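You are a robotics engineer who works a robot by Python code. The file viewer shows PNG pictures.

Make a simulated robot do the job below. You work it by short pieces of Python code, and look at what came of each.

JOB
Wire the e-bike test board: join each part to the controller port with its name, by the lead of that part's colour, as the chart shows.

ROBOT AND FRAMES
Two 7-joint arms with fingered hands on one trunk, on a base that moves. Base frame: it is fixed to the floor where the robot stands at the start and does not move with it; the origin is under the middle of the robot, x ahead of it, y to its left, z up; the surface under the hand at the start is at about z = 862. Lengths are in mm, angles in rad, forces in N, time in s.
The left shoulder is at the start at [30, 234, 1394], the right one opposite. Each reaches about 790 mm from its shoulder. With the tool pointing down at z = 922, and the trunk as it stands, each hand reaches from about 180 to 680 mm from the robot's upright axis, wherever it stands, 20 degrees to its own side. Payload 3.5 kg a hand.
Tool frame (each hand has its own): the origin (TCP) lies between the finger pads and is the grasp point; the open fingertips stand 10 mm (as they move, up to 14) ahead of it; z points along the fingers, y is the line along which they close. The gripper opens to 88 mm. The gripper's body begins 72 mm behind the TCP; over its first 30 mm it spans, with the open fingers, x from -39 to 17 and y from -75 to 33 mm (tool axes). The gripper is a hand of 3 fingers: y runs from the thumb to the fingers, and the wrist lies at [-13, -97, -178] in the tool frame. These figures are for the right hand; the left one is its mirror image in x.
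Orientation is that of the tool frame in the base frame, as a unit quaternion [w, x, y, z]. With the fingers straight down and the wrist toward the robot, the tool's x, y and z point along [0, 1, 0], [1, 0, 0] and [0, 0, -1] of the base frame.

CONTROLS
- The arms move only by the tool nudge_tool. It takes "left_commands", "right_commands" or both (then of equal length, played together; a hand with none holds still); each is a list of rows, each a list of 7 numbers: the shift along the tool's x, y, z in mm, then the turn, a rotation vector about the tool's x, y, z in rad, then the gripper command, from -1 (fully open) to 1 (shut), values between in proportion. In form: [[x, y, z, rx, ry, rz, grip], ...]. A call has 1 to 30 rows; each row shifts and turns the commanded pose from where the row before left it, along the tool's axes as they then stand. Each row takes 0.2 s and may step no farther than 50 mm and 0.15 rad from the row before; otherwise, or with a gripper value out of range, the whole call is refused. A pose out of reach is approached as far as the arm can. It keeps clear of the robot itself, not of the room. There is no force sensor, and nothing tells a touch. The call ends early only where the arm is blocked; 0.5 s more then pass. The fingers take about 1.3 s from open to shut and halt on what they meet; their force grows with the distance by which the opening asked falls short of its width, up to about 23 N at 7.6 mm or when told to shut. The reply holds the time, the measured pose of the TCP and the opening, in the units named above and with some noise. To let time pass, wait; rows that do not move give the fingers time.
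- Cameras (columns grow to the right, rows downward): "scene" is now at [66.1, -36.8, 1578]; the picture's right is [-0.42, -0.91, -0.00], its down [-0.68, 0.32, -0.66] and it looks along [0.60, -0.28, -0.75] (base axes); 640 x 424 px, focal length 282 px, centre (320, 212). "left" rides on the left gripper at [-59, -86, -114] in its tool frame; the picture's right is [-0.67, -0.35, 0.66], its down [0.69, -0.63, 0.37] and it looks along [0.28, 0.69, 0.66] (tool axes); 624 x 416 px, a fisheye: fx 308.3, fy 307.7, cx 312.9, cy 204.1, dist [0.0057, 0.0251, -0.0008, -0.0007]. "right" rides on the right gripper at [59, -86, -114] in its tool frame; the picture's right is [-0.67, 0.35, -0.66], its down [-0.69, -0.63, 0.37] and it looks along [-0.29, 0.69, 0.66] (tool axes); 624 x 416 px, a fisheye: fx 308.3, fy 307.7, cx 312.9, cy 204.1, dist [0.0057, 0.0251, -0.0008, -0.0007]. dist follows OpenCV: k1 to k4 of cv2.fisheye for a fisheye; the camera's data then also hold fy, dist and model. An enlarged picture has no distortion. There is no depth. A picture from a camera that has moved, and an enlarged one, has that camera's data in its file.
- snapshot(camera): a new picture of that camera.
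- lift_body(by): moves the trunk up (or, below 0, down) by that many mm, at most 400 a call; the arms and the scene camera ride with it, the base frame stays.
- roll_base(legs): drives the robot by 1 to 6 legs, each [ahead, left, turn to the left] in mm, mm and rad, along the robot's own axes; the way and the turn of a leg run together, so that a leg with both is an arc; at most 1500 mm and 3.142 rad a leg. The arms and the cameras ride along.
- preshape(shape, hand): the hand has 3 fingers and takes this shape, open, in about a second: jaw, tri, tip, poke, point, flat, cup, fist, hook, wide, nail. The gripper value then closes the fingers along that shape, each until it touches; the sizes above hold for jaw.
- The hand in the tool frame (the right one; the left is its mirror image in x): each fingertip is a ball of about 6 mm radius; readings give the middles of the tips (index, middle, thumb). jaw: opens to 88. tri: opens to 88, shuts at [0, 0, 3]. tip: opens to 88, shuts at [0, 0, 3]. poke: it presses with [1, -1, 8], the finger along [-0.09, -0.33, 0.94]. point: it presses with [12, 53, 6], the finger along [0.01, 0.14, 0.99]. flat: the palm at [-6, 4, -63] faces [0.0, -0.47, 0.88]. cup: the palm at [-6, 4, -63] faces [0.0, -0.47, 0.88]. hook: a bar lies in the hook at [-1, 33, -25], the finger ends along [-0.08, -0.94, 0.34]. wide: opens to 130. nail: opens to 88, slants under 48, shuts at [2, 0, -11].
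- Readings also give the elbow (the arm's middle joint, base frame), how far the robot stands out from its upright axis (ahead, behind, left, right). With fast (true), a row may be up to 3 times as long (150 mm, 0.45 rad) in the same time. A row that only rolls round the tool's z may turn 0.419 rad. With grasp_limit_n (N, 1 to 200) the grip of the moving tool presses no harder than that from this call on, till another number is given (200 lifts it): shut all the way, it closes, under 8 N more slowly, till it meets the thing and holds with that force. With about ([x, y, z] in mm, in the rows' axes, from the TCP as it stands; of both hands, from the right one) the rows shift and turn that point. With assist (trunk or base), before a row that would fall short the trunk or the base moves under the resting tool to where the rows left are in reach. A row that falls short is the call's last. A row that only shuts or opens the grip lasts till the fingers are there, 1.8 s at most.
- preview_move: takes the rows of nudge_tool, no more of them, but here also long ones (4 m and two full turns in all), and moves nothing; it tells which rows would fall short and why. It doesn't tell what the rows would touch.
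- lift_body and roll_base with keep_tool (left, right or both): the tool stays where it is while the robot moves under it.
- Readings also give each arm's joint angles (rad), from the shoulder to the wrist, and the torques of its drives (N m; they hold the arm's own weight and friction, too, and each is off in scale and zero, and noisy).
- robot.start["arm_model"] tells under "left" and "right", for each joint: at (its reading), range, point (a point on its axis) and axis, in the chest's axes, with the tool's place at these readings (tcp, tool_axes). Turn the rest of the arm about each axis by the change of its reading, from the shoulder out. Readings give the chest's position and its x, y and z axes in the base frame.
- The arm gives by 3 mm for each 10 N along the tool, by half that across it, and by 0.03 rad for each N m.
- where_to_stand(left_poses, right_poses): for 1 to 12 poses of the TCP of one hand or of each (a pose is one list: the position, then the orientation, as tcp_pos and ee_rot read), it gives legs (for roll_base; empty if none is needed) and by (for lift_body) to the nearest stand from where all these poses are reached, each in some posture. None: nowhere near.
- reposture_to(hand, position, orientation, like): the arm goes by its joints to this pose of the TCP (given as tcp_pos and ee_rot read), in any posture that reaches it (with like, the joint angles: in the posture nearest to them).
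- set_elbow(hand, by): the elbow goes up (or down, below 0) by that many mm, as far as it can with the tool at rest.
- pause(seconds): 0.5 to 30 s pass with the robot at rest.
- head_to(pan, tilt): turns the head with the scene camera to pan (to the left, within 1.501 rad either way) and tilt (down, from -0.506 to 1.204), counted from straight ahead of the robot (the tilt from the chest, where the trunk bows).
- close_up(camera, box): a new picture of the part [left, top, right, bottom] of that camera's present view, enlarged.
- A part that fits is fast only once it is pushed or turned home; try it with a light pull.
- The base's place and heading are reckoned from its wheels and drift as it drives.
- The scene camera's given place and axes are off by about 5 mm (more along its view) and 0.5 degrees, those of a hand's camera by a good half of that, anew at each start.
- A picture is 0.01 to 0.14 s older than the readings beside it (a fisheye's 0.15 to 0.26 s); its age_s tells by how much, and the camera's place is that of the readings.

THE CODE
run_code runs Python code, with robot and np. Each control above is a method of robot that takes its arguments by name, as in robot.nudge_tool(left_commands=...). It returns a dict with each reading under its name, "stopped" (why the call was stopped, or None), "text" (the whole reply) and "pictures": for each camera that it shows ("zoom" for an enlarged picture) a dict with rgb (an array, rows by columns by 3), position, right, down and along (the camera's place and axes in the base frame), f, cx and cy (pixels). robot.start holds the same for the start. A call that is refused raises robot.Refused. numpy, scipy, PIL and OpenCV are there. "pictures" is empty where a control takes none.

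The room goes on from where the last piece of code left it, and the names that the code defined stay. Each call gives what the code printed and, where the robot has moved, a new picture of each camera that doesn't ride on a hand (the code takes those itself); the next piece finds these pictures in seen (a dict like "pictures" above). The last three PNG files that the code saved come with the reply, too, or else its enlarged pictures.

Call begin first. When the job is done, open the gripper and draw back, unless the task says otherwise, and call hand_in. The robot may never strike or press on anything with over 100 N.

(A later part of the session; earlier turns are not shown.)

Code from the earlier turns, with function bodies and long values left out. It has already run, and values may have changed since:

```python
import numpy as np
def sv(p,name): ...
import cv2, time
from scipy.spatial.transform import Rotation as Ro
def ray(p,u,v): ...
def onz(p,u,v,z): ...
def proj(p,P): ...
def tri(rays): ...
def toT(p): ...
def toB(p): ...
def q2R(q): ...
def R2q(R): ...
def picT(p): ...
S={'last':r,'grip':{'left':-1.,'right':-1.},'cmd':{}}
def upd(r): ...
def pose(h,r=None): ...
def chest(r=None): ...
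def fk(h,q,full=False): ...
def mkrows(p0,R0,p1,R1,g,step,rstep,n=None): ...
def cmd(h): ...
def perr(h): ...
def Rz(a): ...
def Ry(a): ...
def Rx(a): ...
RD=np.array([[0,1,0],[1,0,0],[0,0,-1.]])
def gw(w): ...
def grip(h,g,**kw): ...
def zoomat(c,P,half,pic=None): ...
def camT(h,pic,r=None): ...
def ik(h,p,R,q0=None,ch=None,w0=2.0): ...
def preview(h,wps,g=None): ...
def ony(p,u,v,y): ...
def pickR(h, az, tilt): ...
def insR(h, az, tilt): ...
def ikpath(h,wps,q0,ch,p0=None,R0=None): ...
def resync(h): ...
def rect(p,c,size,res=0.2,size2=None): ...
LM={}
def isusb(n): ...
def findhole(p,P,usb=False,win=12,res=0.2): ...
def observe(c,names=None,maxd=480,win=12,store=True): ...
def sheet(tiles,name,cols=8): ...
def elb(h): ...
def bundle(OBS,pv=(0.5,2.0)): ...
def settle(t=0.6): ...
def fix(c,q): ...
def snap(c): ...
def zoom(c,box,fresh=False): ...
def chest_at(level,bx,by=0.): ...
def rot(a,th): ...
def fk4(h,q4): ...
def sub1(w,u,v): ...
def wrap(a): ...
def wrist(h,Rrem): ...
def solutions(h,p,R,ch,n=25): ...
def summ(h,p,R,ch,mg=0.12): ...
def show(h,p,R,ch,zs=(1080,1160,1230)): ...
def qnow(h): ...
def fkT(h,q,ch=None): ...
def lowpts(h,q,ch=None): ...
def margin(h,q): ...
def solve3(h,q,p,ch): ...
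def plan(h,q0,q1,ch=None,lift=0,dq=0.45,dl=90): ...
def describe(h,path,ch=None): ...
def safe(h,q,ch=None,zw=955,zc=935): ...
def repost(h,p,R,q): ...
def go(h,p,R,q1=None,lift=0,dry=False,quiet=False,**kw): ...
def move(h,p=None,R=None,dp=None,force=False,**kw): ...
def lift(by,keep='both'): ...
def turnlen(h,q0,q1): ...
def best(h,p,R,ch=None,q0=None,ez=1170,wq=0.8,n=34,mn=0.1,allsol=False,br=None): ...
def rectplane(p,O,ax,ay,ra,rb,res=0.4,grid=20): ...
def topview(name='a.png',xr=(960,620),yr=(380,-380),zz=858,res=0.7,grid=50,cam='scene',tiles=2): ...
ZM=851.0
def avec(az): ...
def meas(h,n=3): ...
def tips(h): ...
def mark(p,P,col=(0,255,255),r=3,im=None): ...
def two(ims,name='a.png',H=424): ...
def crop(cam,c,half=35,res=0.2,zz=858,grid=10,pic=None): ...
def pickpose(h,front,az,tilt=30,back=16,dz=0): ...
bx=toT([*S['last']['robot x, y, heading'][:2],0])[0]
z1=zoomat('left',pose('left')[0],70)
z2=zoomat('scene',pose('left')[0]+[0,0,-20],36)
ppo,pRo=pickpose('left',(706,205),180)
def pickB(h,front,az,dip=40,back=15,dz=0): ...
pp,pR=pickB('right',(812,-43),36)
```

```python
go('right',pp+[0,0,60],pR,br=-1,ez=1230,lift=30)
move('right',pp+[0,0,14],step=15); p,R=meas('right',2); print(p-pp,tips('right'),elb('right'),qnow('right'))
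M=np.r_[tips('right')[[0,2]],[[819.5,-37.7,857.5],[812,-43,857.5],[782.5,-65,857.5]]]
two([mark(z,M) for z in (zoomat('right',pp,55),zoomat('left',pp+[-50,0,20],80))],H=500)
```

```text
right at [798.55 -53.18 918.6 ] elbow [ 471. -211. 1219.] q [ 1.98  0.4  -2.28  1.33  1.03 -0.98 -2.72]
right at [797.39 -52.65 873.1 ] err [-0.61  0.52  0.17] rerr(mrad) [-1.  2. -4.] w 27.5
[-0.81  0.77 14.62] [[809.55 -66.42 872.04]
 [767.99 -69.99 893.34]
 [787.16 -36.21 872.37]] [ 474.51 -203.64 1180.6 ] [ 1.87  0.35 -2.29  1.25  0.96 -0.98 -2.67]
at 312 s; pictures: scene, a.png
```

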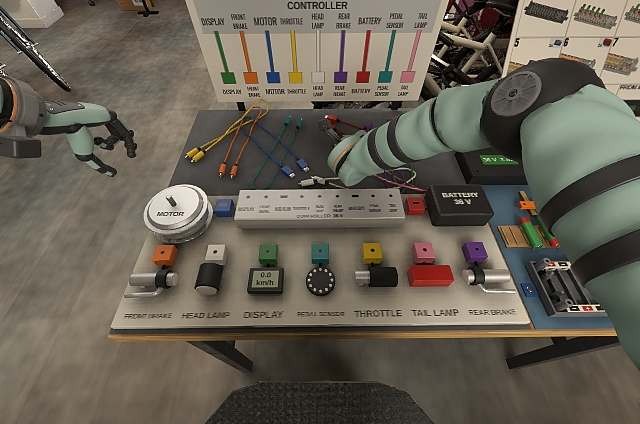

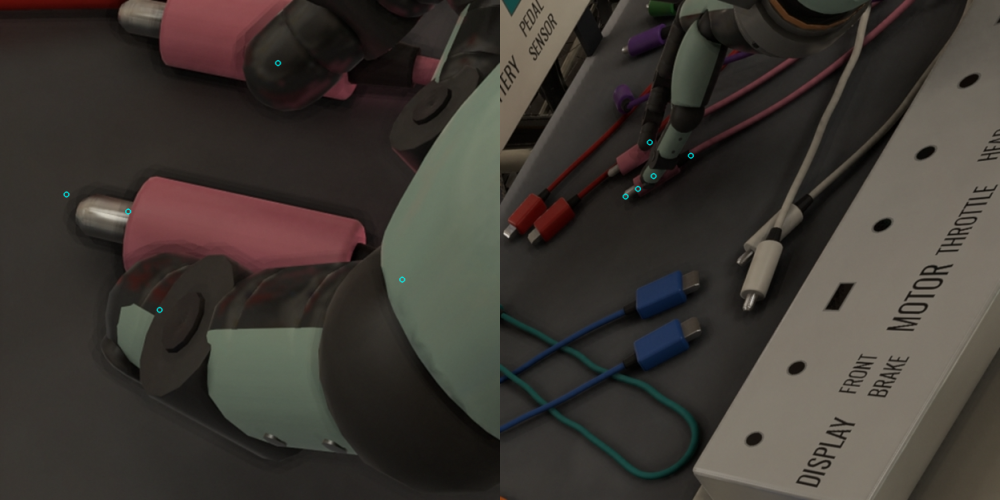

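```python
pp=pp+pR[:,1]*-1.0
move('right',pp+[0,0,5],step=6); move('right',pp+[0,0,-1.5],step=4); p,R=meas('right',2); print(p-pp,tips('right'))
def inhand(h,half=42):
    p,R=pose(h); return zoomat(h,p+R@[0,0,0],half)
ims=[inhand('right')['rgb']]
grip('right',1.0,grasp_limit_n=4); settle(1.5); print(S['last']['right_grip_width'],S['last']['right_fingertips'],perr('right')[0]); ims.append(inhand('right')['rgb'])
grip('right',1.0,grasp_limit_n=8)
move('right',dp=[0,0,25],step=5); settle(); print(S['last']['right_grip_width'],S['last']['right_fingertips']); ims.append(inhand('right')['rgb'])
two(ims,H=420)
```

```text
right at [796.88 -51.56 864.5 ] err [-0.53  0.8   0.57] rerr(mrad) [-1.  2. -4.] w 27.5
right at [798.46 -51.5  858.2 ] err [1.05 0.85 0.77] rerr(mrad) [-2.  1. -5.] w 27.4
[ 0.15  1.11 -0.78] [[807.03 -60.97 857.18]
 [765.   -71.41 880.86]
 [790.15 -36.78 857.87]]
right width 20.0 tips [[1.2, 12.6, 2.4], [-6.9, -2.8, -45.8], [2.7, -11.8, 1.5]] 
15.8 [[0.9, 10.7, 3.1], [-6.8, -3.0, -45.3], [2.2, -11.7, 1.9]] [-0.9   1.2   0.87]
right width 14.0 tips [[1.2, 10.2, 2.8], [-6.6, -2.2, -47.0], [2.2, -11.7, 1.9]] 
right at [797.98 -51.36 881.9 ] err [ 0.57  1.   -0.53] rerr(mrad) [-1.  2. -4.] w 12.9
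12.9 [[0.0, 10.0, 3.2], [-7.2, -2.1, -46.9], [2.2, -11.7, 1.9]]
at 320 s; pictures: scene, a.png
```

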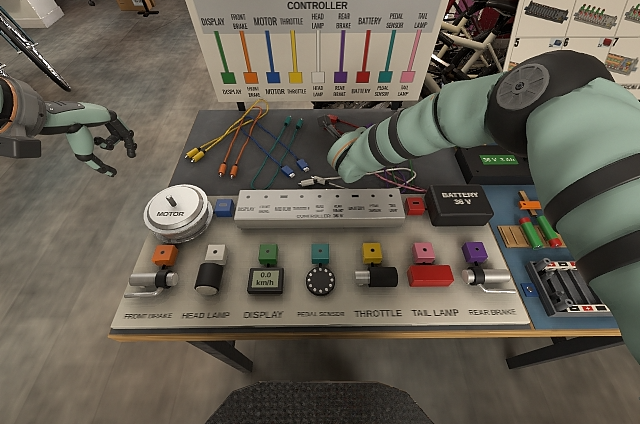

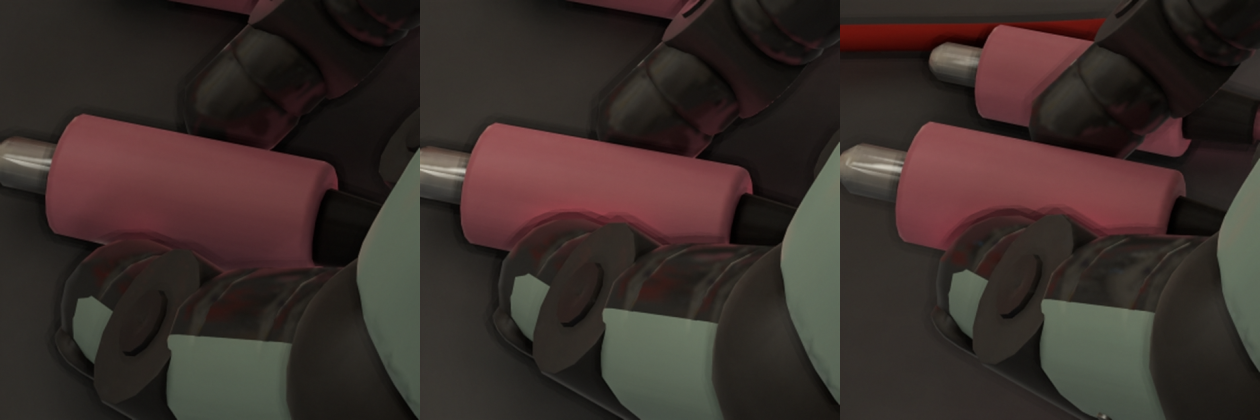

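```python
LOG=[]
def go(h,p,R,q1=None,lift=0,dry=False,quiet=False,log=False,dq=0.45,**kw):
    p=np.array(p,float); q0=qnow(h); q1=best(h,p,R,**kw) if q1 is None else q1
    if q1 is None: print('no posture'); return False
    path=plan(h,q0,q1,lift=lift,dq=dq); bad=[safe(h,q) for q in path]
    if dry or any(bad): describe(h,path); print(bad); return False
    LOG.clear()
    for i,q in enumerate(path):
        P,Rq,_=fkT(h,q)
        if i==len(path)-1: P,Rq=p,R
        if not repost(h,P,Rq,q): return False
        dv=np.abs(qnow(h)-q).max()
        if dv>0.35: print('posture differs',qnow(h),q); return False
        if log:
            LOG.append(inhand(h,50)['rgb']); w=S['last'][h+'_grip_width']; print(' step',i,S['last']['time_s'],w,S['last'][h+'_fingertips'][::2])
            if w<3: print('LOST'); return False
    if not quiet: print(h,'at',pose(h)[0],'elbow',elb(h).round(),'q',qnow(h))
    return True
move('right',[780,-65,915],step=10)
go('right',[745,-90,925],pickR('right',15,40),br=-1,log=True,dq=0.2,lift=5)
sheet([cv2.resize(t,(260,260),interpolation=cv2.INTER_AREA) for t in LOG],'a.png',4)
```

```text
right at [778.6  -65.56 915.6 ] err [-1.4  -0.56  0.6 ] rerr(mrad) [-1.  2. -4.] w 13.4
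 step 0 321.8 11.7 [[0.9, 10.7, 2.2], [1.9, -11.4, 2.5]]
 step 1 322.7 8.7 [[0.9, 10.7, 2.2], [1.2, -10.9, 3.9]]
 step 2 323.7 8.5 [[-0.6, 10.0, 3.3], [1.2, -10.9, 3.9]]
 step 3 324.6 9.3 [[-0.6, 10.0, 3.3], [0.7, -10.0, 1.7]]
 step 4 325.6 0.0 [[2.8, 4.2, 2.5], [-0.2, -6.5, 2.1]]
LOST
at 326 s; pictures: scene, a.png
```

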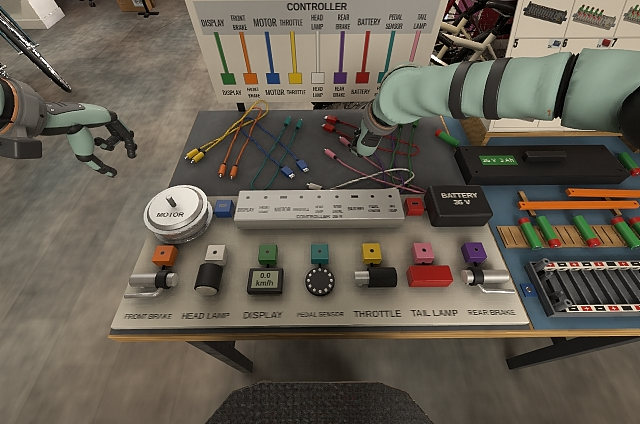

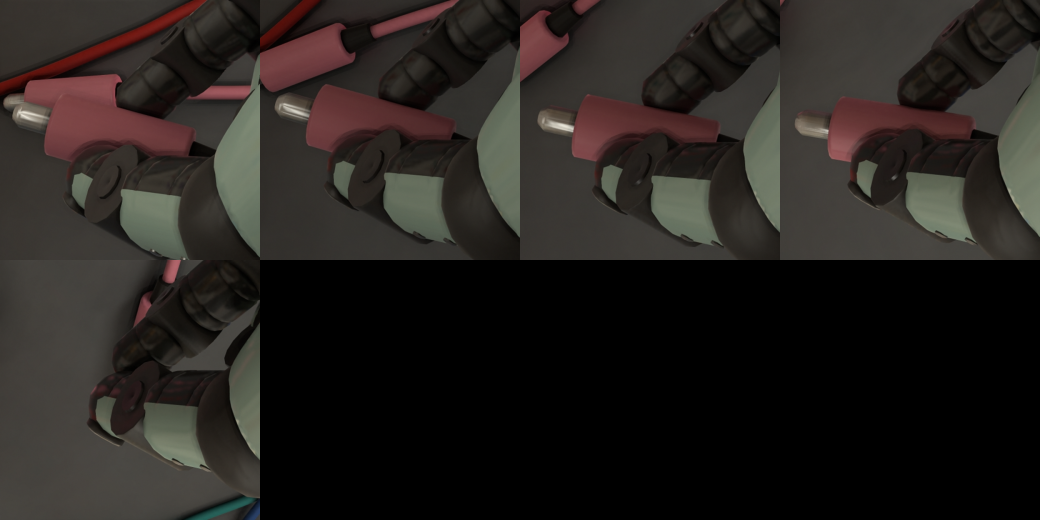

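```python
grip('right',gw(26),grasp_limit_n=10)
go('right',[640,-260,1040],Rz(50)@RD,br=-1); settle()
topview(tiles=3);
```

```text
right width 22.4 tips [[0.2, 17.5, 3.8], [-7.0, -3.1, -39.7], [0.4, -20.3, 3.1]] 
right at [ 640.34 -260.58 1040.2 ] elbow [ 340. -486. 1174.] q [ 1.29  1.37 -0.88  1.7   2.17 -1.3   0.11]
at 332 s; pictures: scene, a.png
```

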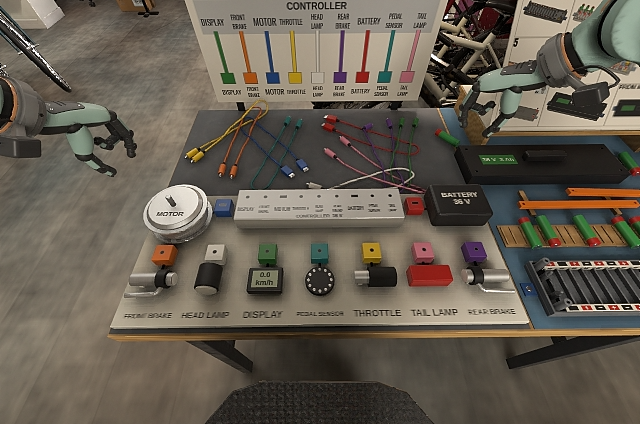

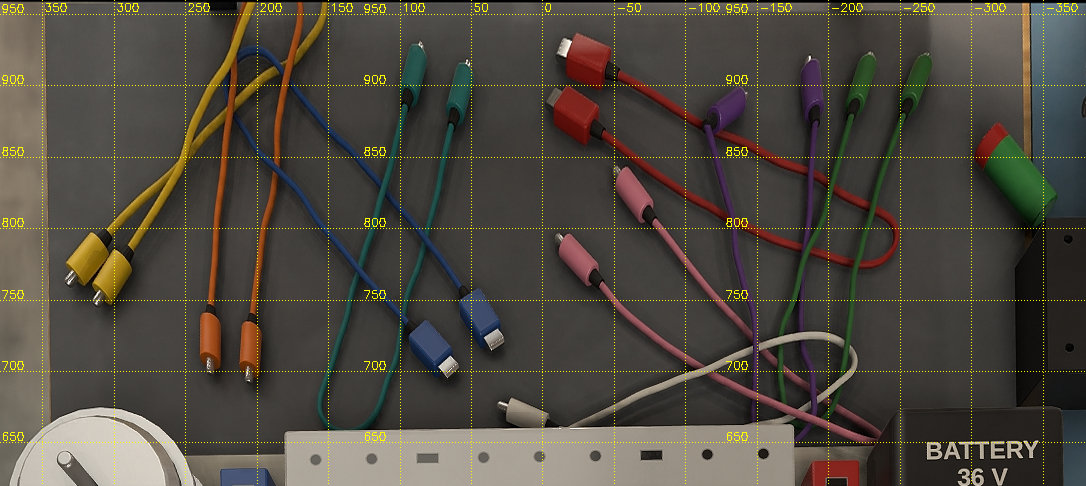

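```python
two([crop('right',(780,-25),res=0.15),crop('scene',(780,-25),res=0.15)],H=466)
```

```text
at 332 s; pictures: a.png
```

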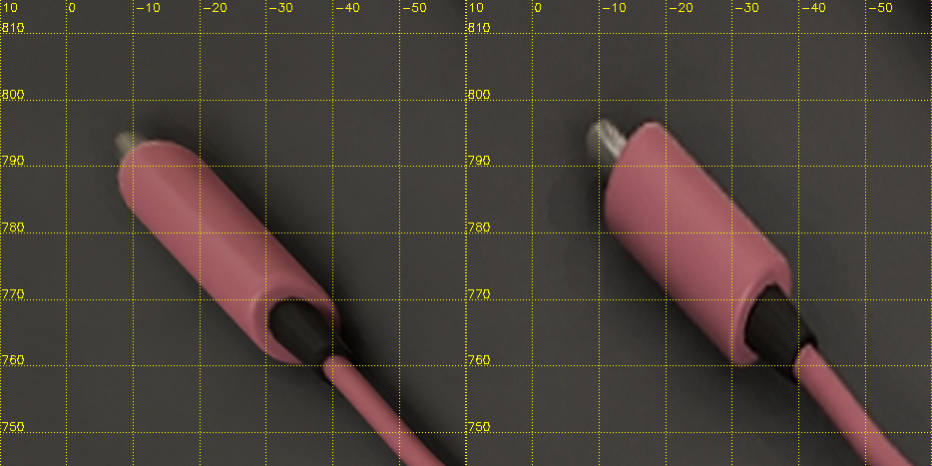

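```python
sc=snap('scene'); P=np.array([600,-20,1000.]); xv=sc['position']-P; xv/=np.linalg.norm(xv); yv=np.array([0,1,0.]); yv-=xv*(yv@xv); yv/=np.linalg.norm(yv); Rv=np.stack([xv,yv,np.cross(xv,yv)],1)
print(Rv); go('right',P,Rv); ims=[]
for sh in ('tip','tri','nail'):
    upd(robot.preshape(shape=sh,hand='right')); grip('right',gw(12),grasp_limit_n=20); settle(1)
    p,R=pose('right'); zs=zoomat('scene',p-20*R[:,2],36)
    im=rectplane(zs,p,R[:,1],R[:,2],(45,-45),(-60,20),0.2,10)
    for t in S['last']['right_fingertips']: cv2.circle(im,(int((45-t[1])/.2),int((t[2]+60)/.2)),3,(0,255,255),1)
    ims.append(im)
two(ims,H=400)
```

```text
[[-0.72  0.03 -0.7 ]
 [ 0.04  1.    0.  ]
 [ 0.69 -0.03 -0.72]]
right at [599.34 -19.55 999.8 ] elbow [ 467. -224. 1068.] q [ 1.38  0.26 -0.37  0.77  2.68 -2.56  0.56]
right width 11.5 tips [[-0.1, 12.5, 3.2], [-7.6, -3.1, -39.4], [-0.1, -11.9, 1.9]] 
right width 10.6 tips [[6.7, 12.7, 4.1], [-8.5, 12.2, 3.9], [0.5, -13.1, 2.3]] 
right width 12.1 tips [[2.6, 11.2, -9.7], [-6.9, -3.1, -39.2], [1.4, -13.0, -10.9]]
at 348 s; pictures: scene, a.png
```

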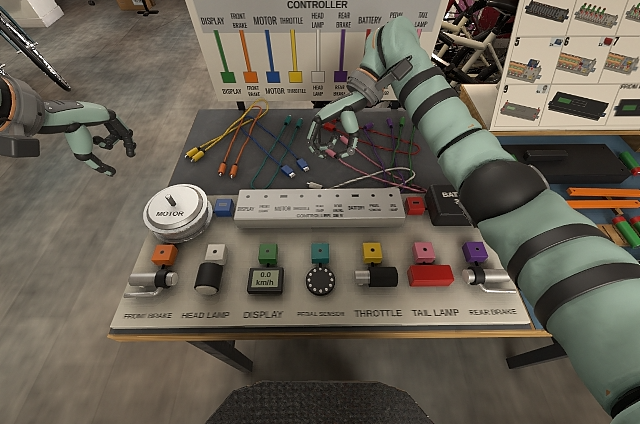

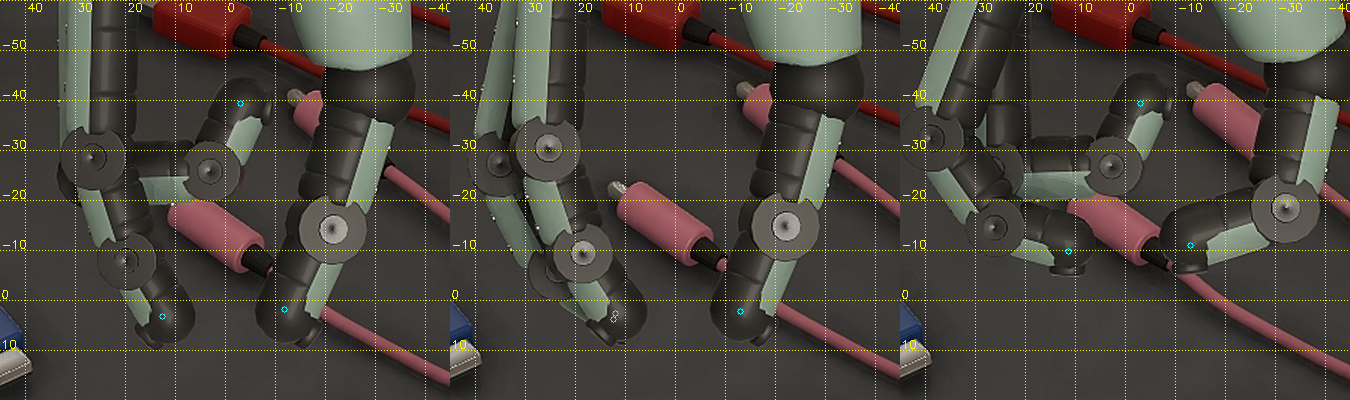

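```python
upd(robot.preshape(shape='tip',hand='right')); grip('right',gw(26),grasp_limit_n=10)
pp,pR=pickB('right',(787.7,-15.3),43)
assert go('right',pp+[0,0,60],pR,br=-1,ez=1230,lift=30)
move('right',pp+[0,0,6],step=15); move('right',pp+[0,0,0],step=4); p,R=meas('right',2); print(p-pp,tips('right'),S['last']['right_fingertips'])
def tile(h,half=42,sz=260):
    im=cv2.resize(inhand(h,half)['rgb'],(sz,sz),interpolation=cv2.INTER_AREA); im=np.clip(im*1.5,0,255).astype(np.uint8)
    im[sz//2,::4]=(0,255,255); im[::4,sz//2]=(0,255,255); return im
def st(h,tag=''): r=S['last']; print(tag,r['time_s'],r[h+'_grip_width'],r[h+'_fingertips'][0],r[h+'_fingertips'][2]); return tile(h)
T=[st('right','open')]
grip('right',1.0,grasp_limit_n=8); settle(2); T.append(st('right','closed'))
move('right',dp=[0,0,12],step=4); settle(); T.append(st('right','lifted'))
settle(8); T.append(st('right','8s'))
grip('right',1.0,grasp_limit_n=20); settle(2); T.append(st('right','20N'))
settle(8); T.append(st('right','8s'))
sheet(T,'a.png',3)
```

```text
right width 23.3 tips [[-0.1, 17.9, 3.7], [-6.9, -3.1, -39.2], [0.0, -19.7, 3.5]] 
right at [774.53 -27.41 917.1 ] elbow [ 469. -229. 1220.] q [ 1.95  0.46 -2.19  1.44  0.89 -1.01 -2.73]
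right at [775.06 -26.25 865.  ] err [0.01 0.85 0.07] rerr(mrad) [-1.  3.  2.] w 23.3
right at [774.11 -26.28 859.2 ] err [-0.94  0.82  0.27] rerr(mrad) [0. 0. 4.] w 23.3
[-0.97  0.91  0.27] [[789.37 -37.62 856.57]
 [746.8  -47.43 879.12]
 [762.11 -10.82 857.72]] [[0.1, 18.9, 4.2], [-6.9, -3.1, -39.2], [0.0, -19.3, 2.3]]
open 362.2 25.7 [0.1, 18.9, 4.2] [0.0, -19.3, 2.3]
right width 9.6 tips [[1.1, 9.2, 4.5], [-6.9, -3.1, -39.2], [1.4, -15.1, 2.5]] 
closed 364.9 8.7 [1.2, 7.2, 3.0] [2.2, -14.4, 3.3]
right at [774.55 -28.04 871.2 ] err [-0.5  -0.94  0.27] rerr(mrad) [-0.  1.  3.] w 8.7
lifted 366.6 8.7 [1.2, 7.2, 3.0] [0.6, -13.3, 2.5]
8s 374.6 7.7 [1.8, 7.7, 3.8] [0.6, -13.3, 2.5]
right width 7.5 tips [[0.6, 7.9, 3.3], [-6.5, -2.1, -46.5], [0.6, -11.7, 1.7]] 
20N 377.2 7.0 [1.0, 6.8, 3.5] [1.5, -13.5, 1.7]
8s 385.2 7.2 [1.0, 6.8, 3.5] [1.5, -13.5, 1.7]
at 385 s; pictures: scene, a.png
```

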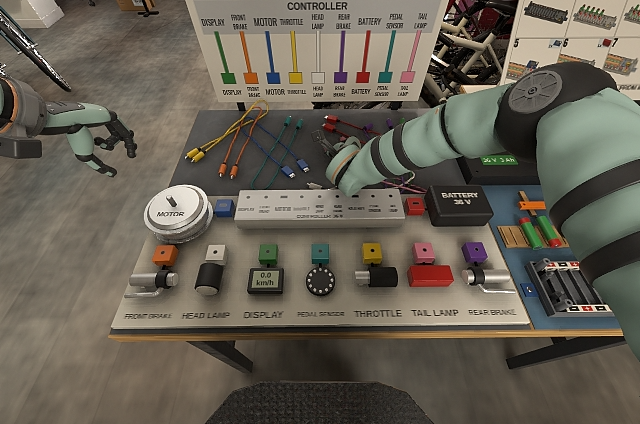

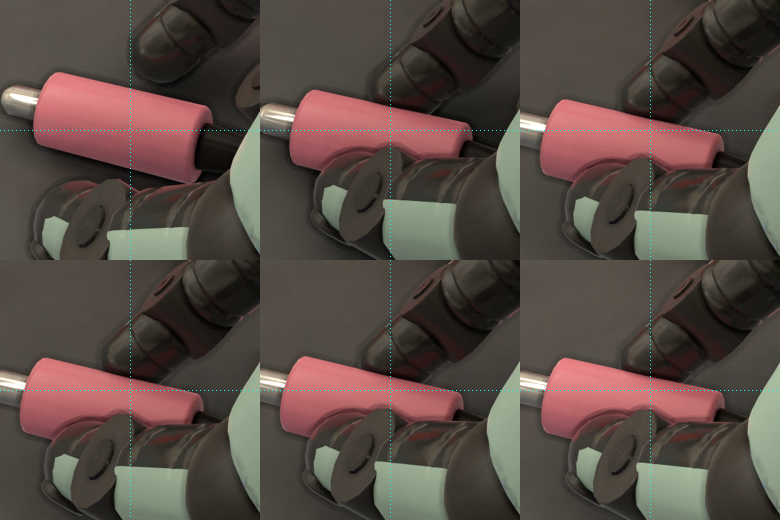

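```python
BOX={'right':[235,220,335,320],'left':[291,220,391,320]}
def inhand(h,half=50):
    b=np.array(BOX[h],float); c=(b[:2]+b[2:])/2; return zoom(h,[c[0]-half,c[1]-half,c[0]+half,c[1]+half],fresh=True)
def tile(h,half=50,sz=260):
    im=cv2.resize(inhand(h,half)['rgb'],(sz,sz),interpolation=cv2.INTER_AREA); im=np.clip(im*1.5,0,255).astype(np.uint8)
    im[sz//2,::4]=(0,255,255); im[::4,sz//2]=(0,255,255); return im
T=[st('right')]
move('right',dp=[0,0,33],step=6); settle(); T.append(st('right','up'))
a=avec(43)
for i in range(6):
    move('right',R=Ro.from_rotvec(a*np.radians(12)).as_matrix()@cmd('right')[1],rstep=0.06,quiet=True); settle(); T.append(st('right',i))
    if S['last']['right_grip_width']<5: break
sheet(T,'a.png',4)
```

```text
385.2 7.2 [1.0, 6.8, 3.5] [1.5, -13.5, 1.7]
right at [773.66 -27.94 904.  ] err [-1.39 -0.84  0.07] rerr(mrad) [-1.  1. -1.] w 7.2
up 387.3 7.2 [1.0, 6.8, 3.5] [1.5, -13.5, 1.7]
0 389.0 7.2 [1.0, 6.8, 3.5] [1.5, -13.5, 1.7]
Traceback (most recent call last):
  File "code62", line 12, in <module>
    move('right',R=Ro.from_rotvec(a*np.radians(12)).as_matrix()@cmd('right')[1],rstep=0.06,quiet=True); settle(); T.append(st('right',i))
    ~~~~^^^^^^^^^^^^^^^^^^^^^^^^^^^^^^^^^^^^^^^^^^^^^^^^^^^^^^^^^^^^^^^^^^^^^^^^^^^^^^^^^^^^^^^^^^^^^^
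  File "code29", line 70, in move
    if bad or e>3: raise RuntimeError(f'guard {h} {bad} e={e:.1f} q={q} {lowpts(h,q)}')
                   ^^^^^^^^^^^^^^^^^^^^^^^^^^^^^^^^^^^^^^^^^^^^^^^^^^^^^^^^^^^^^^^^^^^^
RuntimeError: guard right ['limit'] e=0.3 q=[ 1.93  0.52 -2.2   1.33  1.09 -0.52 -2.97] {'tcp': array([775.04, -27.25, 904.08]), 'elbow': array([ 473.56, -245.99, 1217.32]), 'wrist': array([ 637.94,  -92.04, 1038.84]), 'cam': array([ 718.08,  -38.71, 1047.25])}
at 389 s; pictures: scene, 829_zoom.png, 833_zoom.png, 837_zoom.png
```

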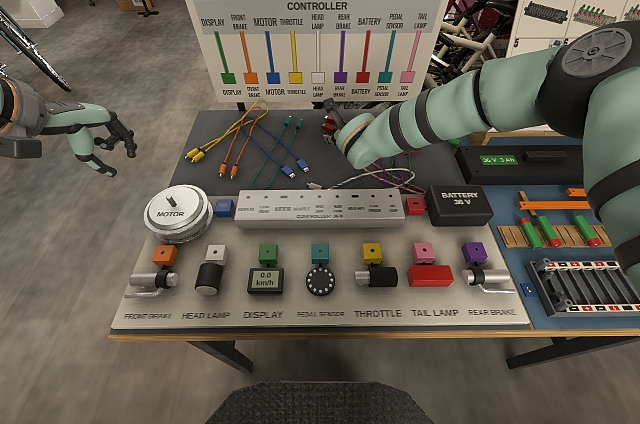

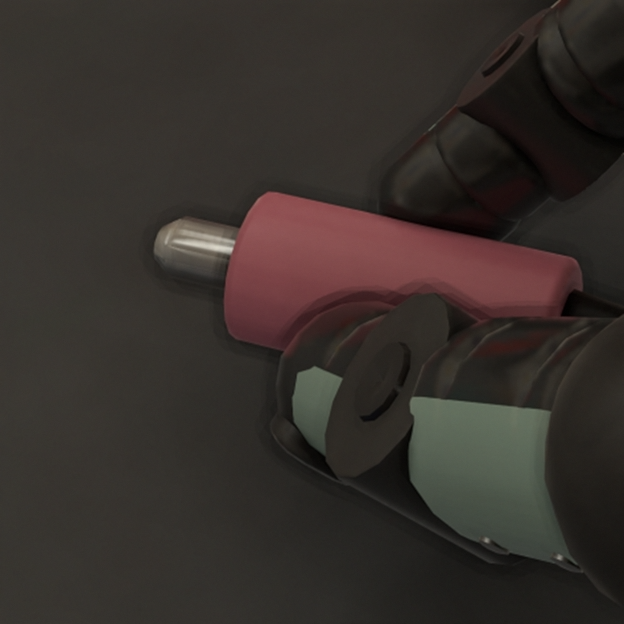

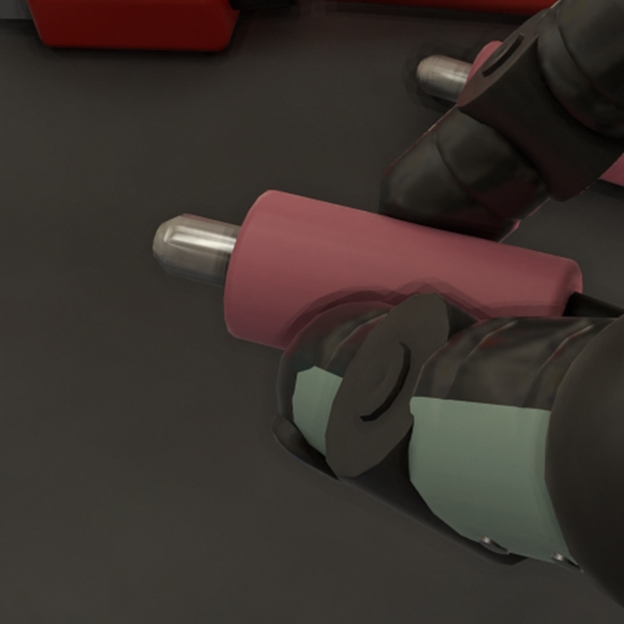

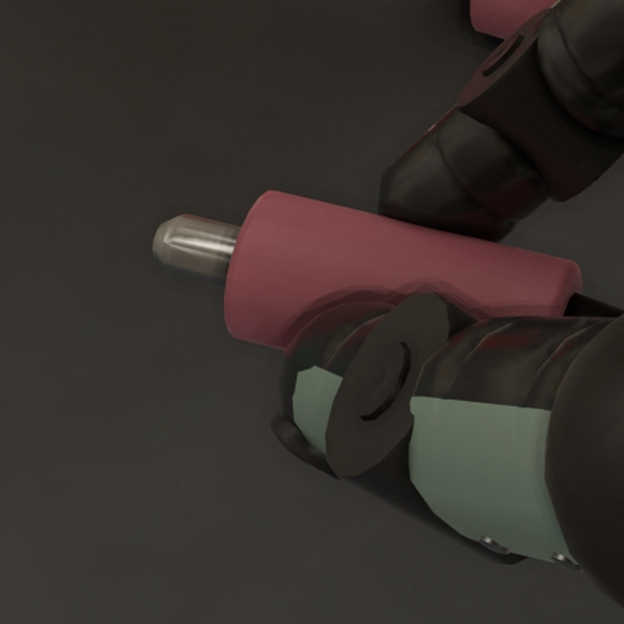

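```python
def go2(h,p,R,q1=None,lift=0,log=True,dq=0.2,rstep=0.07,wmin=3,dry=False,**kw):
    p=np.array(p,float); q0=qnow(h); q1=best(h,p,R,**kw) if q1 is None else q1
    if q1 is None: print('no posture'); return False
    path=plan(h,q0,q1,lift=lift,dq=dq); bad=[safe(h,q) for q in path]
    if dry or any(bad): describe(h,path); print(bad); return False
    LOG.clear()
    for i,q in enumerate(path):
        P,Rq,_=fkT(h,q)
        if i==len(path)-1: P,Rq=p,R
        if not move(h,P,Rq,step=12,rstep=rstep,quiet=True): return False
        if log: settle(0.5); LOG.append(st(h,f'{i} dq={np.abs(qnow(h)-q).max():.2f}'))
        if S['last'][h+'_grip_width']<wmin: print('LOST'); return False
    print(h,'at',pose(h)[0],'elbow',elb(h).round(),'q',qnow(h)); return True
try: go2('right',[760,-50,915],pickR('right',15,40),br=-1)
finally: sheet(LOG,'a.png',4)
```

```text
0 dq=0.01 391.3 7.0 [1.0, 6.8, 3.5] [0.6, -12.0, 1.8]
1 dq=0.01 393.5 0.0 [3.5, -10.4, -2.8] [-3.8, 5.6, -1.6]
LOST
at 394 s; pictures: scene, a.png
```

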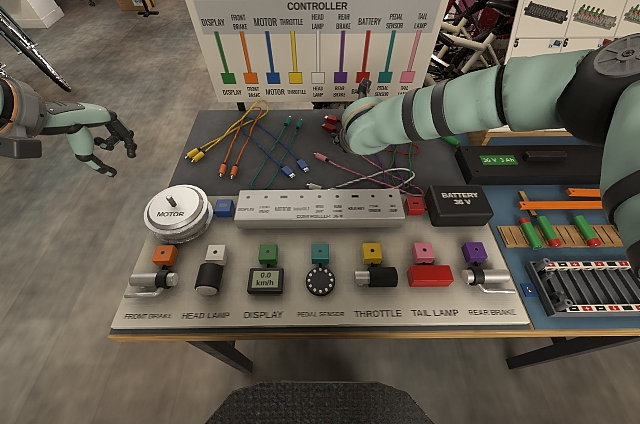

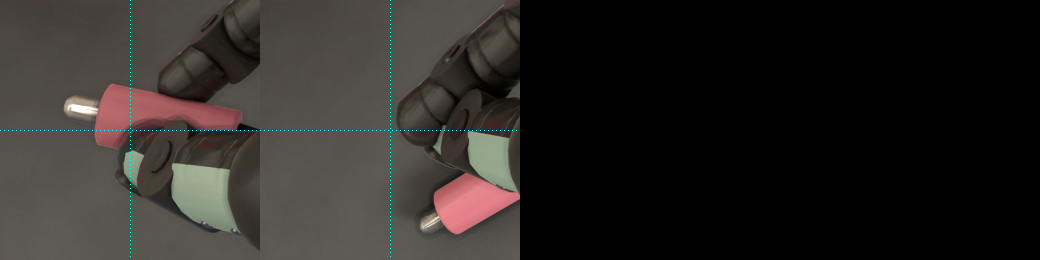

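```python
grip('right',gw(26),grasp_limit_n=10)
move('right',dp=[-20,-20,50]); settle()
topview(tiles=1,xr=(860,620),yr=(80,-260),res=0.5,grid=20,cam='scene',name='b.png')
sv(snap('right'),'a.png')
```

```text
right width 25.5 tips [[0.3, 18.3, 2.1], [-6.2, -2.6, -40.1], [0.8, -20.2, 3.7]] 
right at [750.47 -52.61 958.  ] err [ 0.53 -0.63 -0.35] rerr(mrad) [-0.  4.  4.] w 25.6
at 398 s; pictures: scene, b.png, a.png
```

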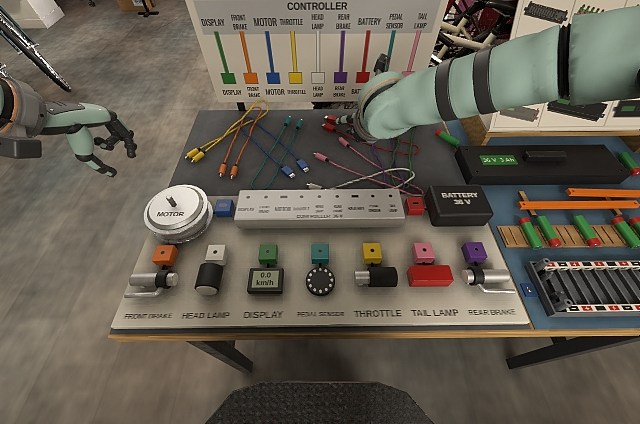

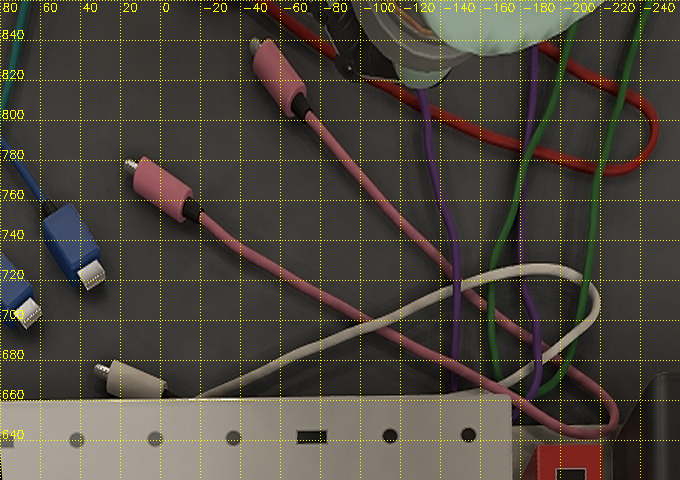

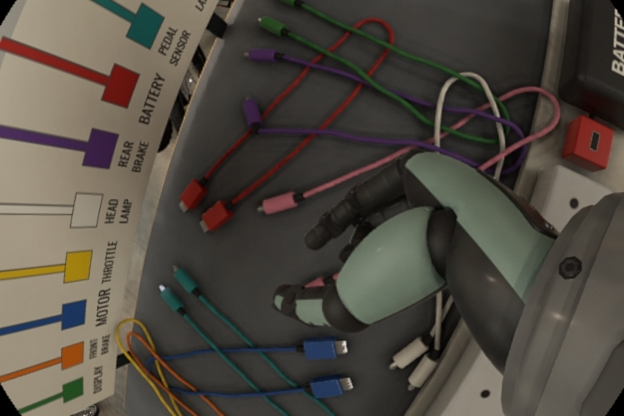

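```python
from scipy.optimize import minimize
from scipy.ndimage import map_coordinates
from scipy.spatial import ConvexHull
PR,PL=6.25,28.0; UW,UT,UL=20.,10.,28.
def frame(a,w=None):
    a=a/np.linalg.norm(a); w=np.cross([0,0,1.],a) if w is None else w-a*(w@a)
    if np.linalg.norm(w)<1e-3: w=np.array([0,1.,0])
    w=w/np.linalg.norm(w); return a,w,np.cross(a,w)
TT=np.linspace(0,2*np.pi,24,endpoint=False)
def ring(c,w,n,r): return c+r*(np.outer(np.cos(TT),w)+np.outer(np.sin(TT),n))
def bodypts(F,a,usb,w=None):
    a,w,n=frame(a,w)
    if usb: return np.array([F-a*s+w*u*UW/2+n*v*UT/2 for s in (0,UL) for u in (-1,1) for v in (-1,1)])
    return np.r_[ring(F,w,n,PR),ring(F-a*PL,w,n,PR)]
def pinpts(F,a,usb,w=None):
    a,w,n=frame(a,w)
    if usb: return np.array([F+a*s+w*u*6.2+n*v*2.2 for s in (0,9) for u in (-1,1) for v in (-1,1)])
    return np.r_[ring(F,w,n,2.4),ring(F+a*7.5,w,n,2.4),ring(F+a*9,w,n,1.2)]
def hull(p,P): uv=proj(p,P); return uv[ConvexHull(uv).vertices]
def polysum(Fx,h):
    h2=np.roll(h,-1,0); L=np.linalg.norm(h2-h,axis=1); n=np.maximum(1,(L/2).astype(int)); i=np.repeat(np.arange(len(h)),n); s=np.concatenate([(np.arange(k)+.5)/k for k in n])
    pt=h[i]+(h2-h)[i]*s[:,None]; dy=((h2-h)[:,1]/n)[i]
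    return (map_coordinates(Fx,[pt[:,1]-.5,pt[:,0]],order=1,mode='nearest')*dy).sum()
HUE={'red':(0,9),'orange':(21,9),'yellow':(45,10),'green':(108,28),'teal':(170,18),'blue':(220,20),'purple':(278,24),'pink':(350,13)}
def colprob(rgb,col):
    f=cv2.GaussianBlur(rgb,(0,0),1.0).astype(np.float32)/255; hsv=cv2.cvtColor(f,cv2.COLOR_RGB2HSV); H,Sa,V=hsv[...,0],hsv[...,1],hsv[...,2]
    if col=='white': return np.clip((V-0.30)/0.08,0,1)*np.clip((0.34-Sa)/0.06,0,1)*np.clip((75-np.abs(wrap(np.radians(H-30)))*57.3)/15,0,1)
    h0,dh=HUE[col]; d=np.abs(np.degrees(wrap(np.radians(H-h0))))
    pr=np.clip((dh*1.3-d)/(dh*.5),0,1)*np.clip((Sa-0.25)/0.12,0,1)*np.clip((V-0.07)/0.04,0,1)
    if col=='pink': pr*=np.clip((0.72-Sa)/0.08,0,1)
    if col=='red': pr*=np.clip((Sa-0.58)/0.08,0,1)
    return pr
def drawplug(p,F,a,usb,w=None,im=None,gain=1.4):
    im=np.clip(p['rgb']*gain,0,255).astype(np.uint8) if im is None else im
    for P in (bodypts(F,a,usb,w),pinpts(F,a,usb,w)): cv2.polylines(im,[((hull(p,P)-.5)*8).astype(np.int32)],True,(0,255,255),1,cv2.LINE_AA,3)
    return im
def locate(col,c,az,cams=('scene',),z=None,free=False,name='a.png'):
    usb=col in('red','blue'); z0=z or ZM+(UT/2 if usb else PR); V=[]
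    for cam in cams:
        pic=snap(cam); P=np.array([c[0],c[1],z0]); d=np.linalg.norm(P-pic['position']); zz=zoomat(cam,P,max(42*pic['f']/d,30),pic)
        pr=colprob(zz['rgb'],col)-0.5; Fx=np.c_[np.zeros(len(pr)),np.cumsum(pr,1)]; V.append((zz,Fx,(d/zz['f'])**2))
    def un(x):
        el=np.radians(x[4]*2); a=avec(az+x[2]*2)*np.cos(el)+[0,0,np.sin(el)]; return np.array([c[0]+x[0],c[1]+x[1],z0+x[3]])+a*14,a
    def cost(x):
        x=np.r_[x,0,0][:5]; F,a=un(x); return -sum(polysum(Fx,hull(zz,bodypts(F,a,usb)))*k for zz,Fx,k in V)+0.1*(x[3]**2+x[4]**2)
    n=5 if free else 3; bestr=None
    for x0 in ([0,0,0],[4,0,4],[-4,0,-4],[0,4,-4],[0,-4,4]):
        x0=np.r_[x0,0,0][:n].astype(float); rr_=minimize(cost,x0,method='Nelder-Mead',options=dict(initial_simplex=np.r_[[x0],x0+3*np.eye(n)],xatol=.05,fatol=.05))
        if bestr is None or rr_.fun<bestr.fun: bestr=rr_
    x=np.r_[bestr.x,0,0][:5]; F,a=un(x); azf=az+x[2]*2
    print(col,'front',F,'az %.1f el %.1f score %.0f'%(azf,x[4]*2,-bestr.fun))
    if name: two([drawplug(zz,F,a,usb) for zz,_,_ in V],name,H=330)
    return F,azf
F,az=locate('pink',(768,0),58)
locate('blue',(735,44),-155,cams=('scene','left'),name='b.png')
locate('orange',(720,205),180,cams=('scene','left'),free=True,name='c.png')
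```

```text
pink front [773.96  10.57 857.25] az 56.0 el 0.0 score 172
blue front [727.93  36.   856.  ] az -148.2 el 0.0 score 531
orange front [701.83 205.92 858.69] az 175.2 el -0.4 score 361
at 398 s; pictures: a.png, b.png, c.png
```

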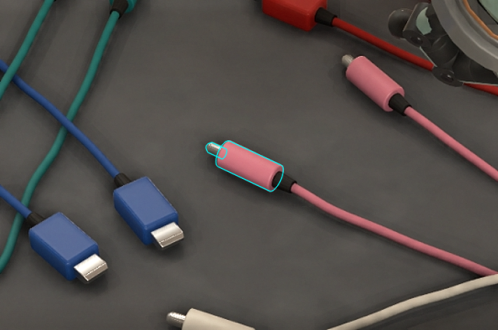

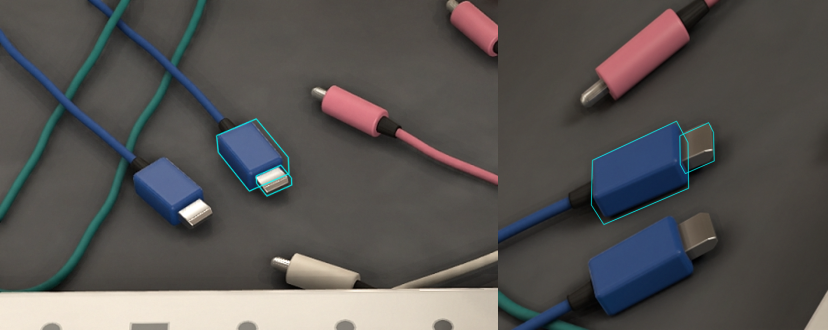

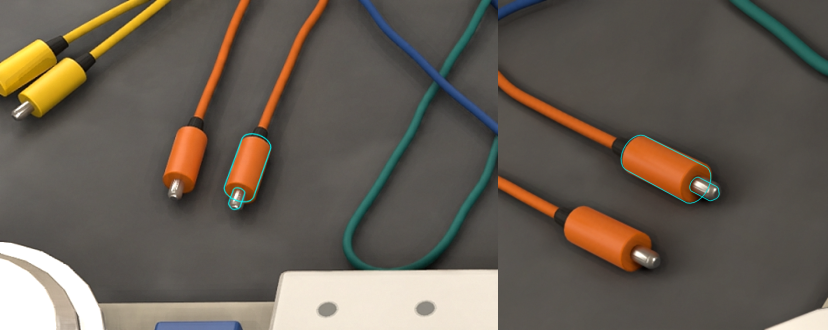

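```python
PR=6.5; UW=19.
pp,pR=pickB('right',F,az)
for lv in (-240,-180,-120):
    ch=chest_at(lv,bx); print(lv)
    print(' pick',show('right',pp,pR,ch,zs=(1080,1140,1200)))
    for d,a in ((40,az),(65,az),(90,az),(110,az),(130,az)):
        print(' ',d,show('right',pp+[-30,-30,60],insR('right',a,d),ch,zs=(1080,1140,1200)))
```

```text
-240
 pick 1064:(0.5 -1.0 2.9) 1140:(0.6 -0.9 -2.9) 1186:(0.5 -0.8 -2.5)  |  
  40 1072:(0.6 -1.2 2.8) 1109:(0.7 -1.1 3.0) 1195:(0.6 -1.0 -2.9)  |  
  65 1085:(1.1 -1.6 2.5) 1141:(1.2 -1.4 2.6) 1192:(1.3 -1.2 2.7)  |  1141:(-2.7 1.4 -1.4) 1192:(-2.5 1.2 -1.1)
  90 1074:(1.3 -2.1 2.2) 1146:(1.6 -1.8 2.3) 1198:(1.8 -1.5 2.2)  |  1047:(2.8 2.2 -2.5) 1146:(-2.6 1.8 -2.0) 1198:(-2.2 1.5 -1.7)
  110 1081:(-0.1 -2.0 1.6) 1139:(2.0 -1.8 1.9)  |  1081:(1.7 2.0 -2.9) 1139:(-2.2 1.8 -2.4)
  130   |  
-180
 pick 1086:(0.4 -0.8 2.9) 1144:(0.4 -0.7 -2.9) 1178:(0.4 -0.7 -2.5)  |  
  40 1077:(0.5 -1.0 2.7) 1128:(0.5 -1.0 2.9) 1206:(0.5 -0.9 -2.9)  |  
  65 1077:(0.9 -1.5 2.3) 1142:(1.0 -1.3 2.5) 1205:(1.2 -1.1 2.6)  |  1142:(-2.9 1.3 -1.4) 1205:(-2.6 1.1 -1.1)
  90 1078:(0.7 -1.9 1.9) 1143:(1.3 -1.7 2.1) 1204:(1.7 -1.4 2.1)  |  1078:(2.6 1.9 -2.4) 1154:(-2.8 1.6 -2.0) 1204:(-2.2 1.4 -1.8)
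  110   |  
  130   |  
-120
 pick 1081:(-0.0 -0.5 2.5) 1138:(0.3 -0.5 -3.0)  |  1076:(2.9 0.5 -1.0)
  40 1079:(0.3 -0.9 2.5) 1134:(0.3 -0.8 2.8) 1201:(0.3 -0.8 -3.0)  |  
  65 1081:(0.5 -1.3 2.0) 1139:(0.8 -1.2 2.3) 1203:(1.0 -1.0 2.5)  |  1072:(2.8 1.3 -2.0) 1178:(-2.8 1.1 -1.3) 1203:(-2.7 1.0 -1.2)
  90 1152:(-0.2 -1.4 1.6) 1200:(1.9 -1.2 1.9)  |  1152:(2.1 1.4 -2.4) 1200:(-1.9 1.2 -1.9)
  110   |  
  130   |
at 398 s; pictures: none, as the robot has not moved
```

```python
go('right',[700,-100,1000],insR('right',56,70),br=-1,ez=1120)
lift(50)
pp,pR=pickB('right',F,az,dip=45)
q1=best('right',pp+[0,0,50],pR,br=-1,ez=1070); print(q1)
assert q1[6]>0 and go('right',pp+[0,0,50],pR,q1=q1)
move('right',pp+[0,0,6],step=15); move('right',pp+[0,0,0.3],step=4); p,R=meas('right',2); print(p-pp,tips('right'),qnow('right'),elb('right'))
T=[st('right','open')]
grip('right',1.0,grasp_limit_n=4); settle(2.5); T.append(st('right','closed'))
move('right',dp=[0,0,12],step=4); settle(); T.append(st('right','lifted'))
move('right',dp=[0,0,25],step=6); settle(); T.append(st('right','lifted'))
sheet(T,'a.png',4)
```

```text
right at [ 700.16 -100.52 1000.2 ] elbow [ 449. -361. 1124.] q [ 1.42  0.79 -1.02  1.74  1.39 -1.91  2.47]
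lift None [-270.0, 184.0] False
[ 1.13  0.42 -1.1   1.23  0.53 -1.04  2.47]
right at [763.87  -3.2  908.3 ] elbow [ 418. -280. 1061.] q [ 1.11  0.4  -1.05  1.23  0.52 -1.07  2.43]
right at [764.74  -3.52 864.9 ] err [ 0.35  0.1  -0.22] rerr(mrad) [-1. -1.  1.] w 25.6
right at [764.17  -4.58 860.9 ] err [-0.21 -0.96  1.48] rerr(mrad) [0. 1. 2.] w 25.5
[-0.27 -1.09  1.63] [[780.25 -13.51 859.51]
 [743.71 -30.45 884.77]
 [749.12   9.2  858.76]] [ 1.06  0.33 -1.07  1.09  0.38 -0.93  2.44] [ 410.87 -261.06 1038.7 ]
open 417.3 26.3 [0.3, 18.3, 2.1] [0.8, -20.2, 3.7]
right width 12.2 tips [[0.4, 12.3, 2.7], [-6.2, -2.6, -40.1], [1.1, -12.5, 3.6]] 
closed 420.5 4.0 [1.5, 10.1, 4.6] [1.3, -11.5, 2.9]
right at [764.36  -4.51 871.9 ] err [-0.03 -0.89  0.48] rerr(mrad) [0. 1. 2.] w 4.0
lifted 422.0 5.4 [1.5, 10.1, 4.6] [1.0, -11.2, 3.4]
right at [764.9   -3.67 896.4 ] err [ 0.52 -0.05 -0.02] rerr(mrad) [-0.  0.  4.] w 5.4
lifted 424.1 5.4 [1.5, 10.1, 4.6] [1.0, -11.2, 3.4]
at 424 s; pictures: scene, a.png
```

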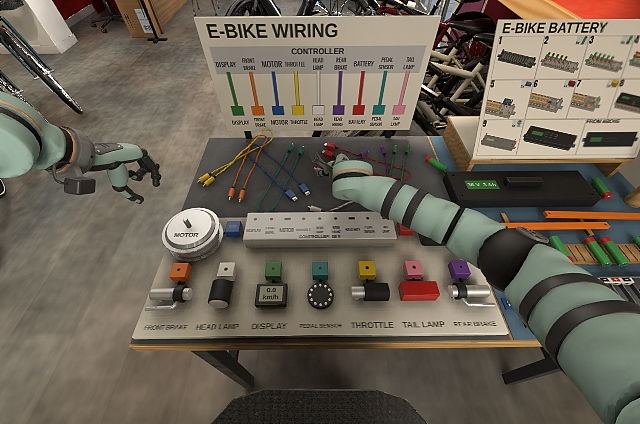

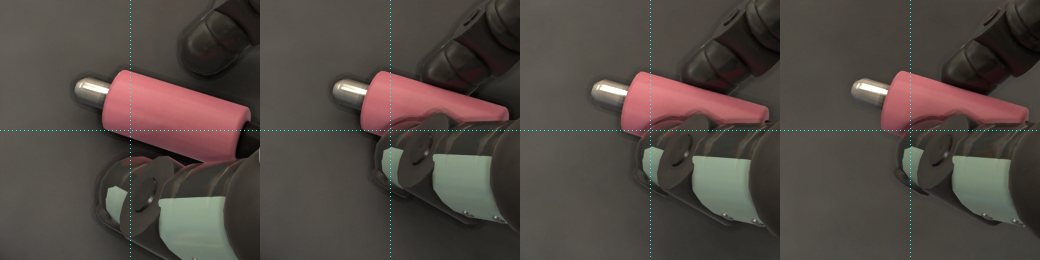

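```python
p0=cmd('right')[0]; p1=np.array([665,-100,925.]); T=[]
try:
    for i in range(1,10):
        move('right',p0+(p1-p0)*i/9,insR('right',az,45+10*i),step=8,rstep=0.06,quiet=True); settle(0.5); T.append(st('right',i))
        if S['last']['right_grip_width']<1.5: break
finally:
    sheet(T,'a.png',5); print(qnow('right'),elb('right'))
```

```text
1 429.7 5.5 [0.8, 8.3, 4.0] [1.5, -12.3, 2.7]
2 431.3 5.6 [0.8, 8.3, 4.0] [1.1, -10.9, 2.8]
3 432.7 5.6 [0.8, 8.3, 4.0] [1.1, -10.9, 2.8]
4 434.2 5.6 [0.8, 8.3, 4.0] [1.1, -10.9, 2.8]
5 435.7 5.6 [0.8, 8.3, 4.0] [1.1, -10.9, 2.8]
6 437.2 5.6 [0.8, 8.3, 4.0] [1.1, -10.9, 2.8]
7 438.7 5.6 [0.8, 8.3, 4.0] [1.1, -10.9, 2.8]
8 440.7 5.6 [0.8, 8.3, 4.0] [1.1, -10.9, 2.8]
9 442.6 5.6 [0.8, 8.3, 4.0] [1.1, -10.9, 2.8]
[ 1.44 -0.04 -1.11  0.47  1.31 -2.43  1.94] [ 425.53 -123.02 1121.2 ]
at 443 s; pictures: scene, a.png
```

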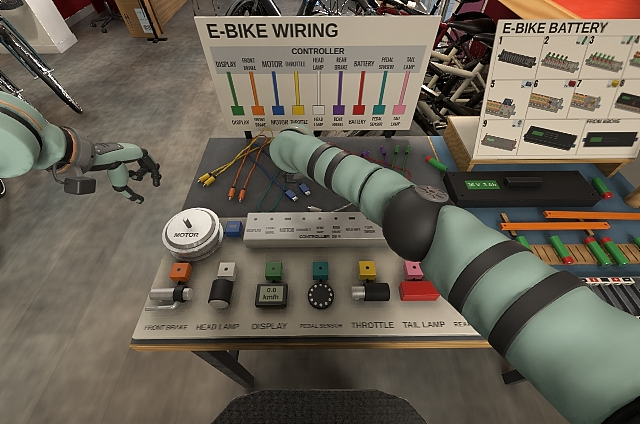

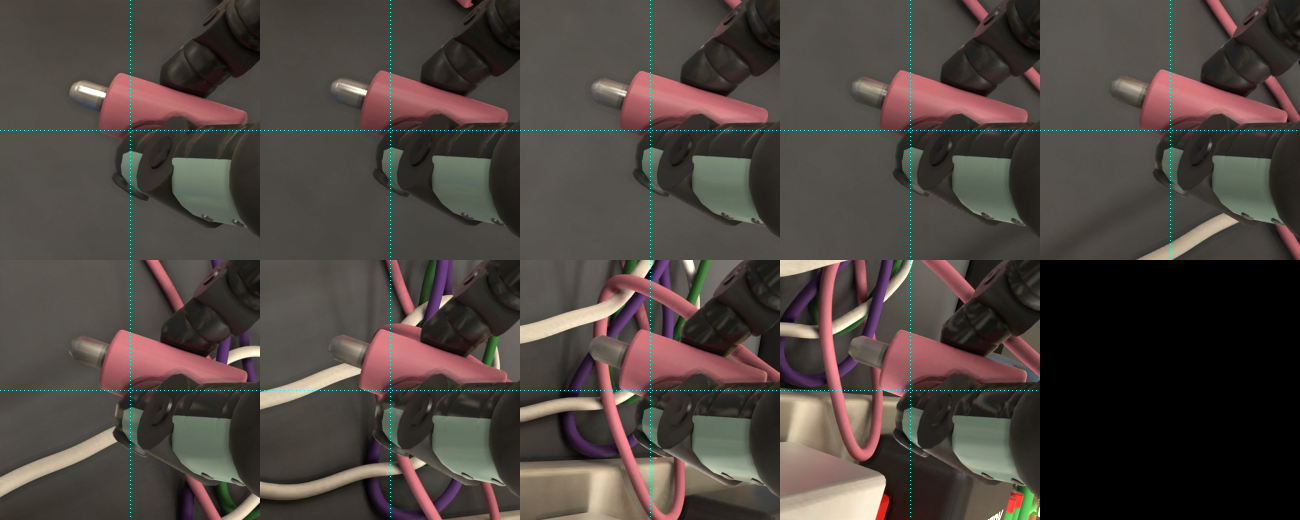

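```python
move('right',[640,-125,938],step=8); move('right',LM['c_pink']+[0,0,40],step=8); settle(); print(qnow('right'),elb('right'))
z1=zoomat('right',LM['c_pink']+[0,0,15],50); z2=zoomat('scene',LM['c_pink']+[0,0,15],36); z3=zoomat('left',LM['c_pink']+[0,0,15],40)
two([z1['rgb'],z2['rgb'],z3['rgb']],H=400)
```

```text
Traceback (most recent call last):
  File "code69", line 2, in <module>
    move('right',[640,-125,938],step=8); move('right',LM['c_pink']+[0,0,40],step=8); settle(); print(qnow('right'),elb('right'))
    ~~~~^^^^^^^^^^^^^^^^^^^^^^^^^^^^^^^
  File "code29", line 70, in move
    if bad or e>3: raise RuntimeError(f'guard {h} {bad} e={e:.1f} q={q} {lowpts(h,q)}')
                   ^^^^^^^^^^^^^^^^^^^^^^^^^^^^^^^^^^^^^^^^^^^^^^^^^^^^^^^^^^^^^^^^^^^^
RuntimeError: guard right ['limit'] e=0.0 q=[ 1.43  0.23 -1.33  0.95  1.94 -2.83  2.47] {'tcp': array([ 639.97, -124.99,  937.97]), 'elbow': array([ 450.04, -194.5 , 1130.89]), 'wrist': array([ 624.93,   25.96, 1072.65]), 'cam': array([637.07,  24.51, 976.86])}
at 443 s; pictures: none, as the robot has not moved
```

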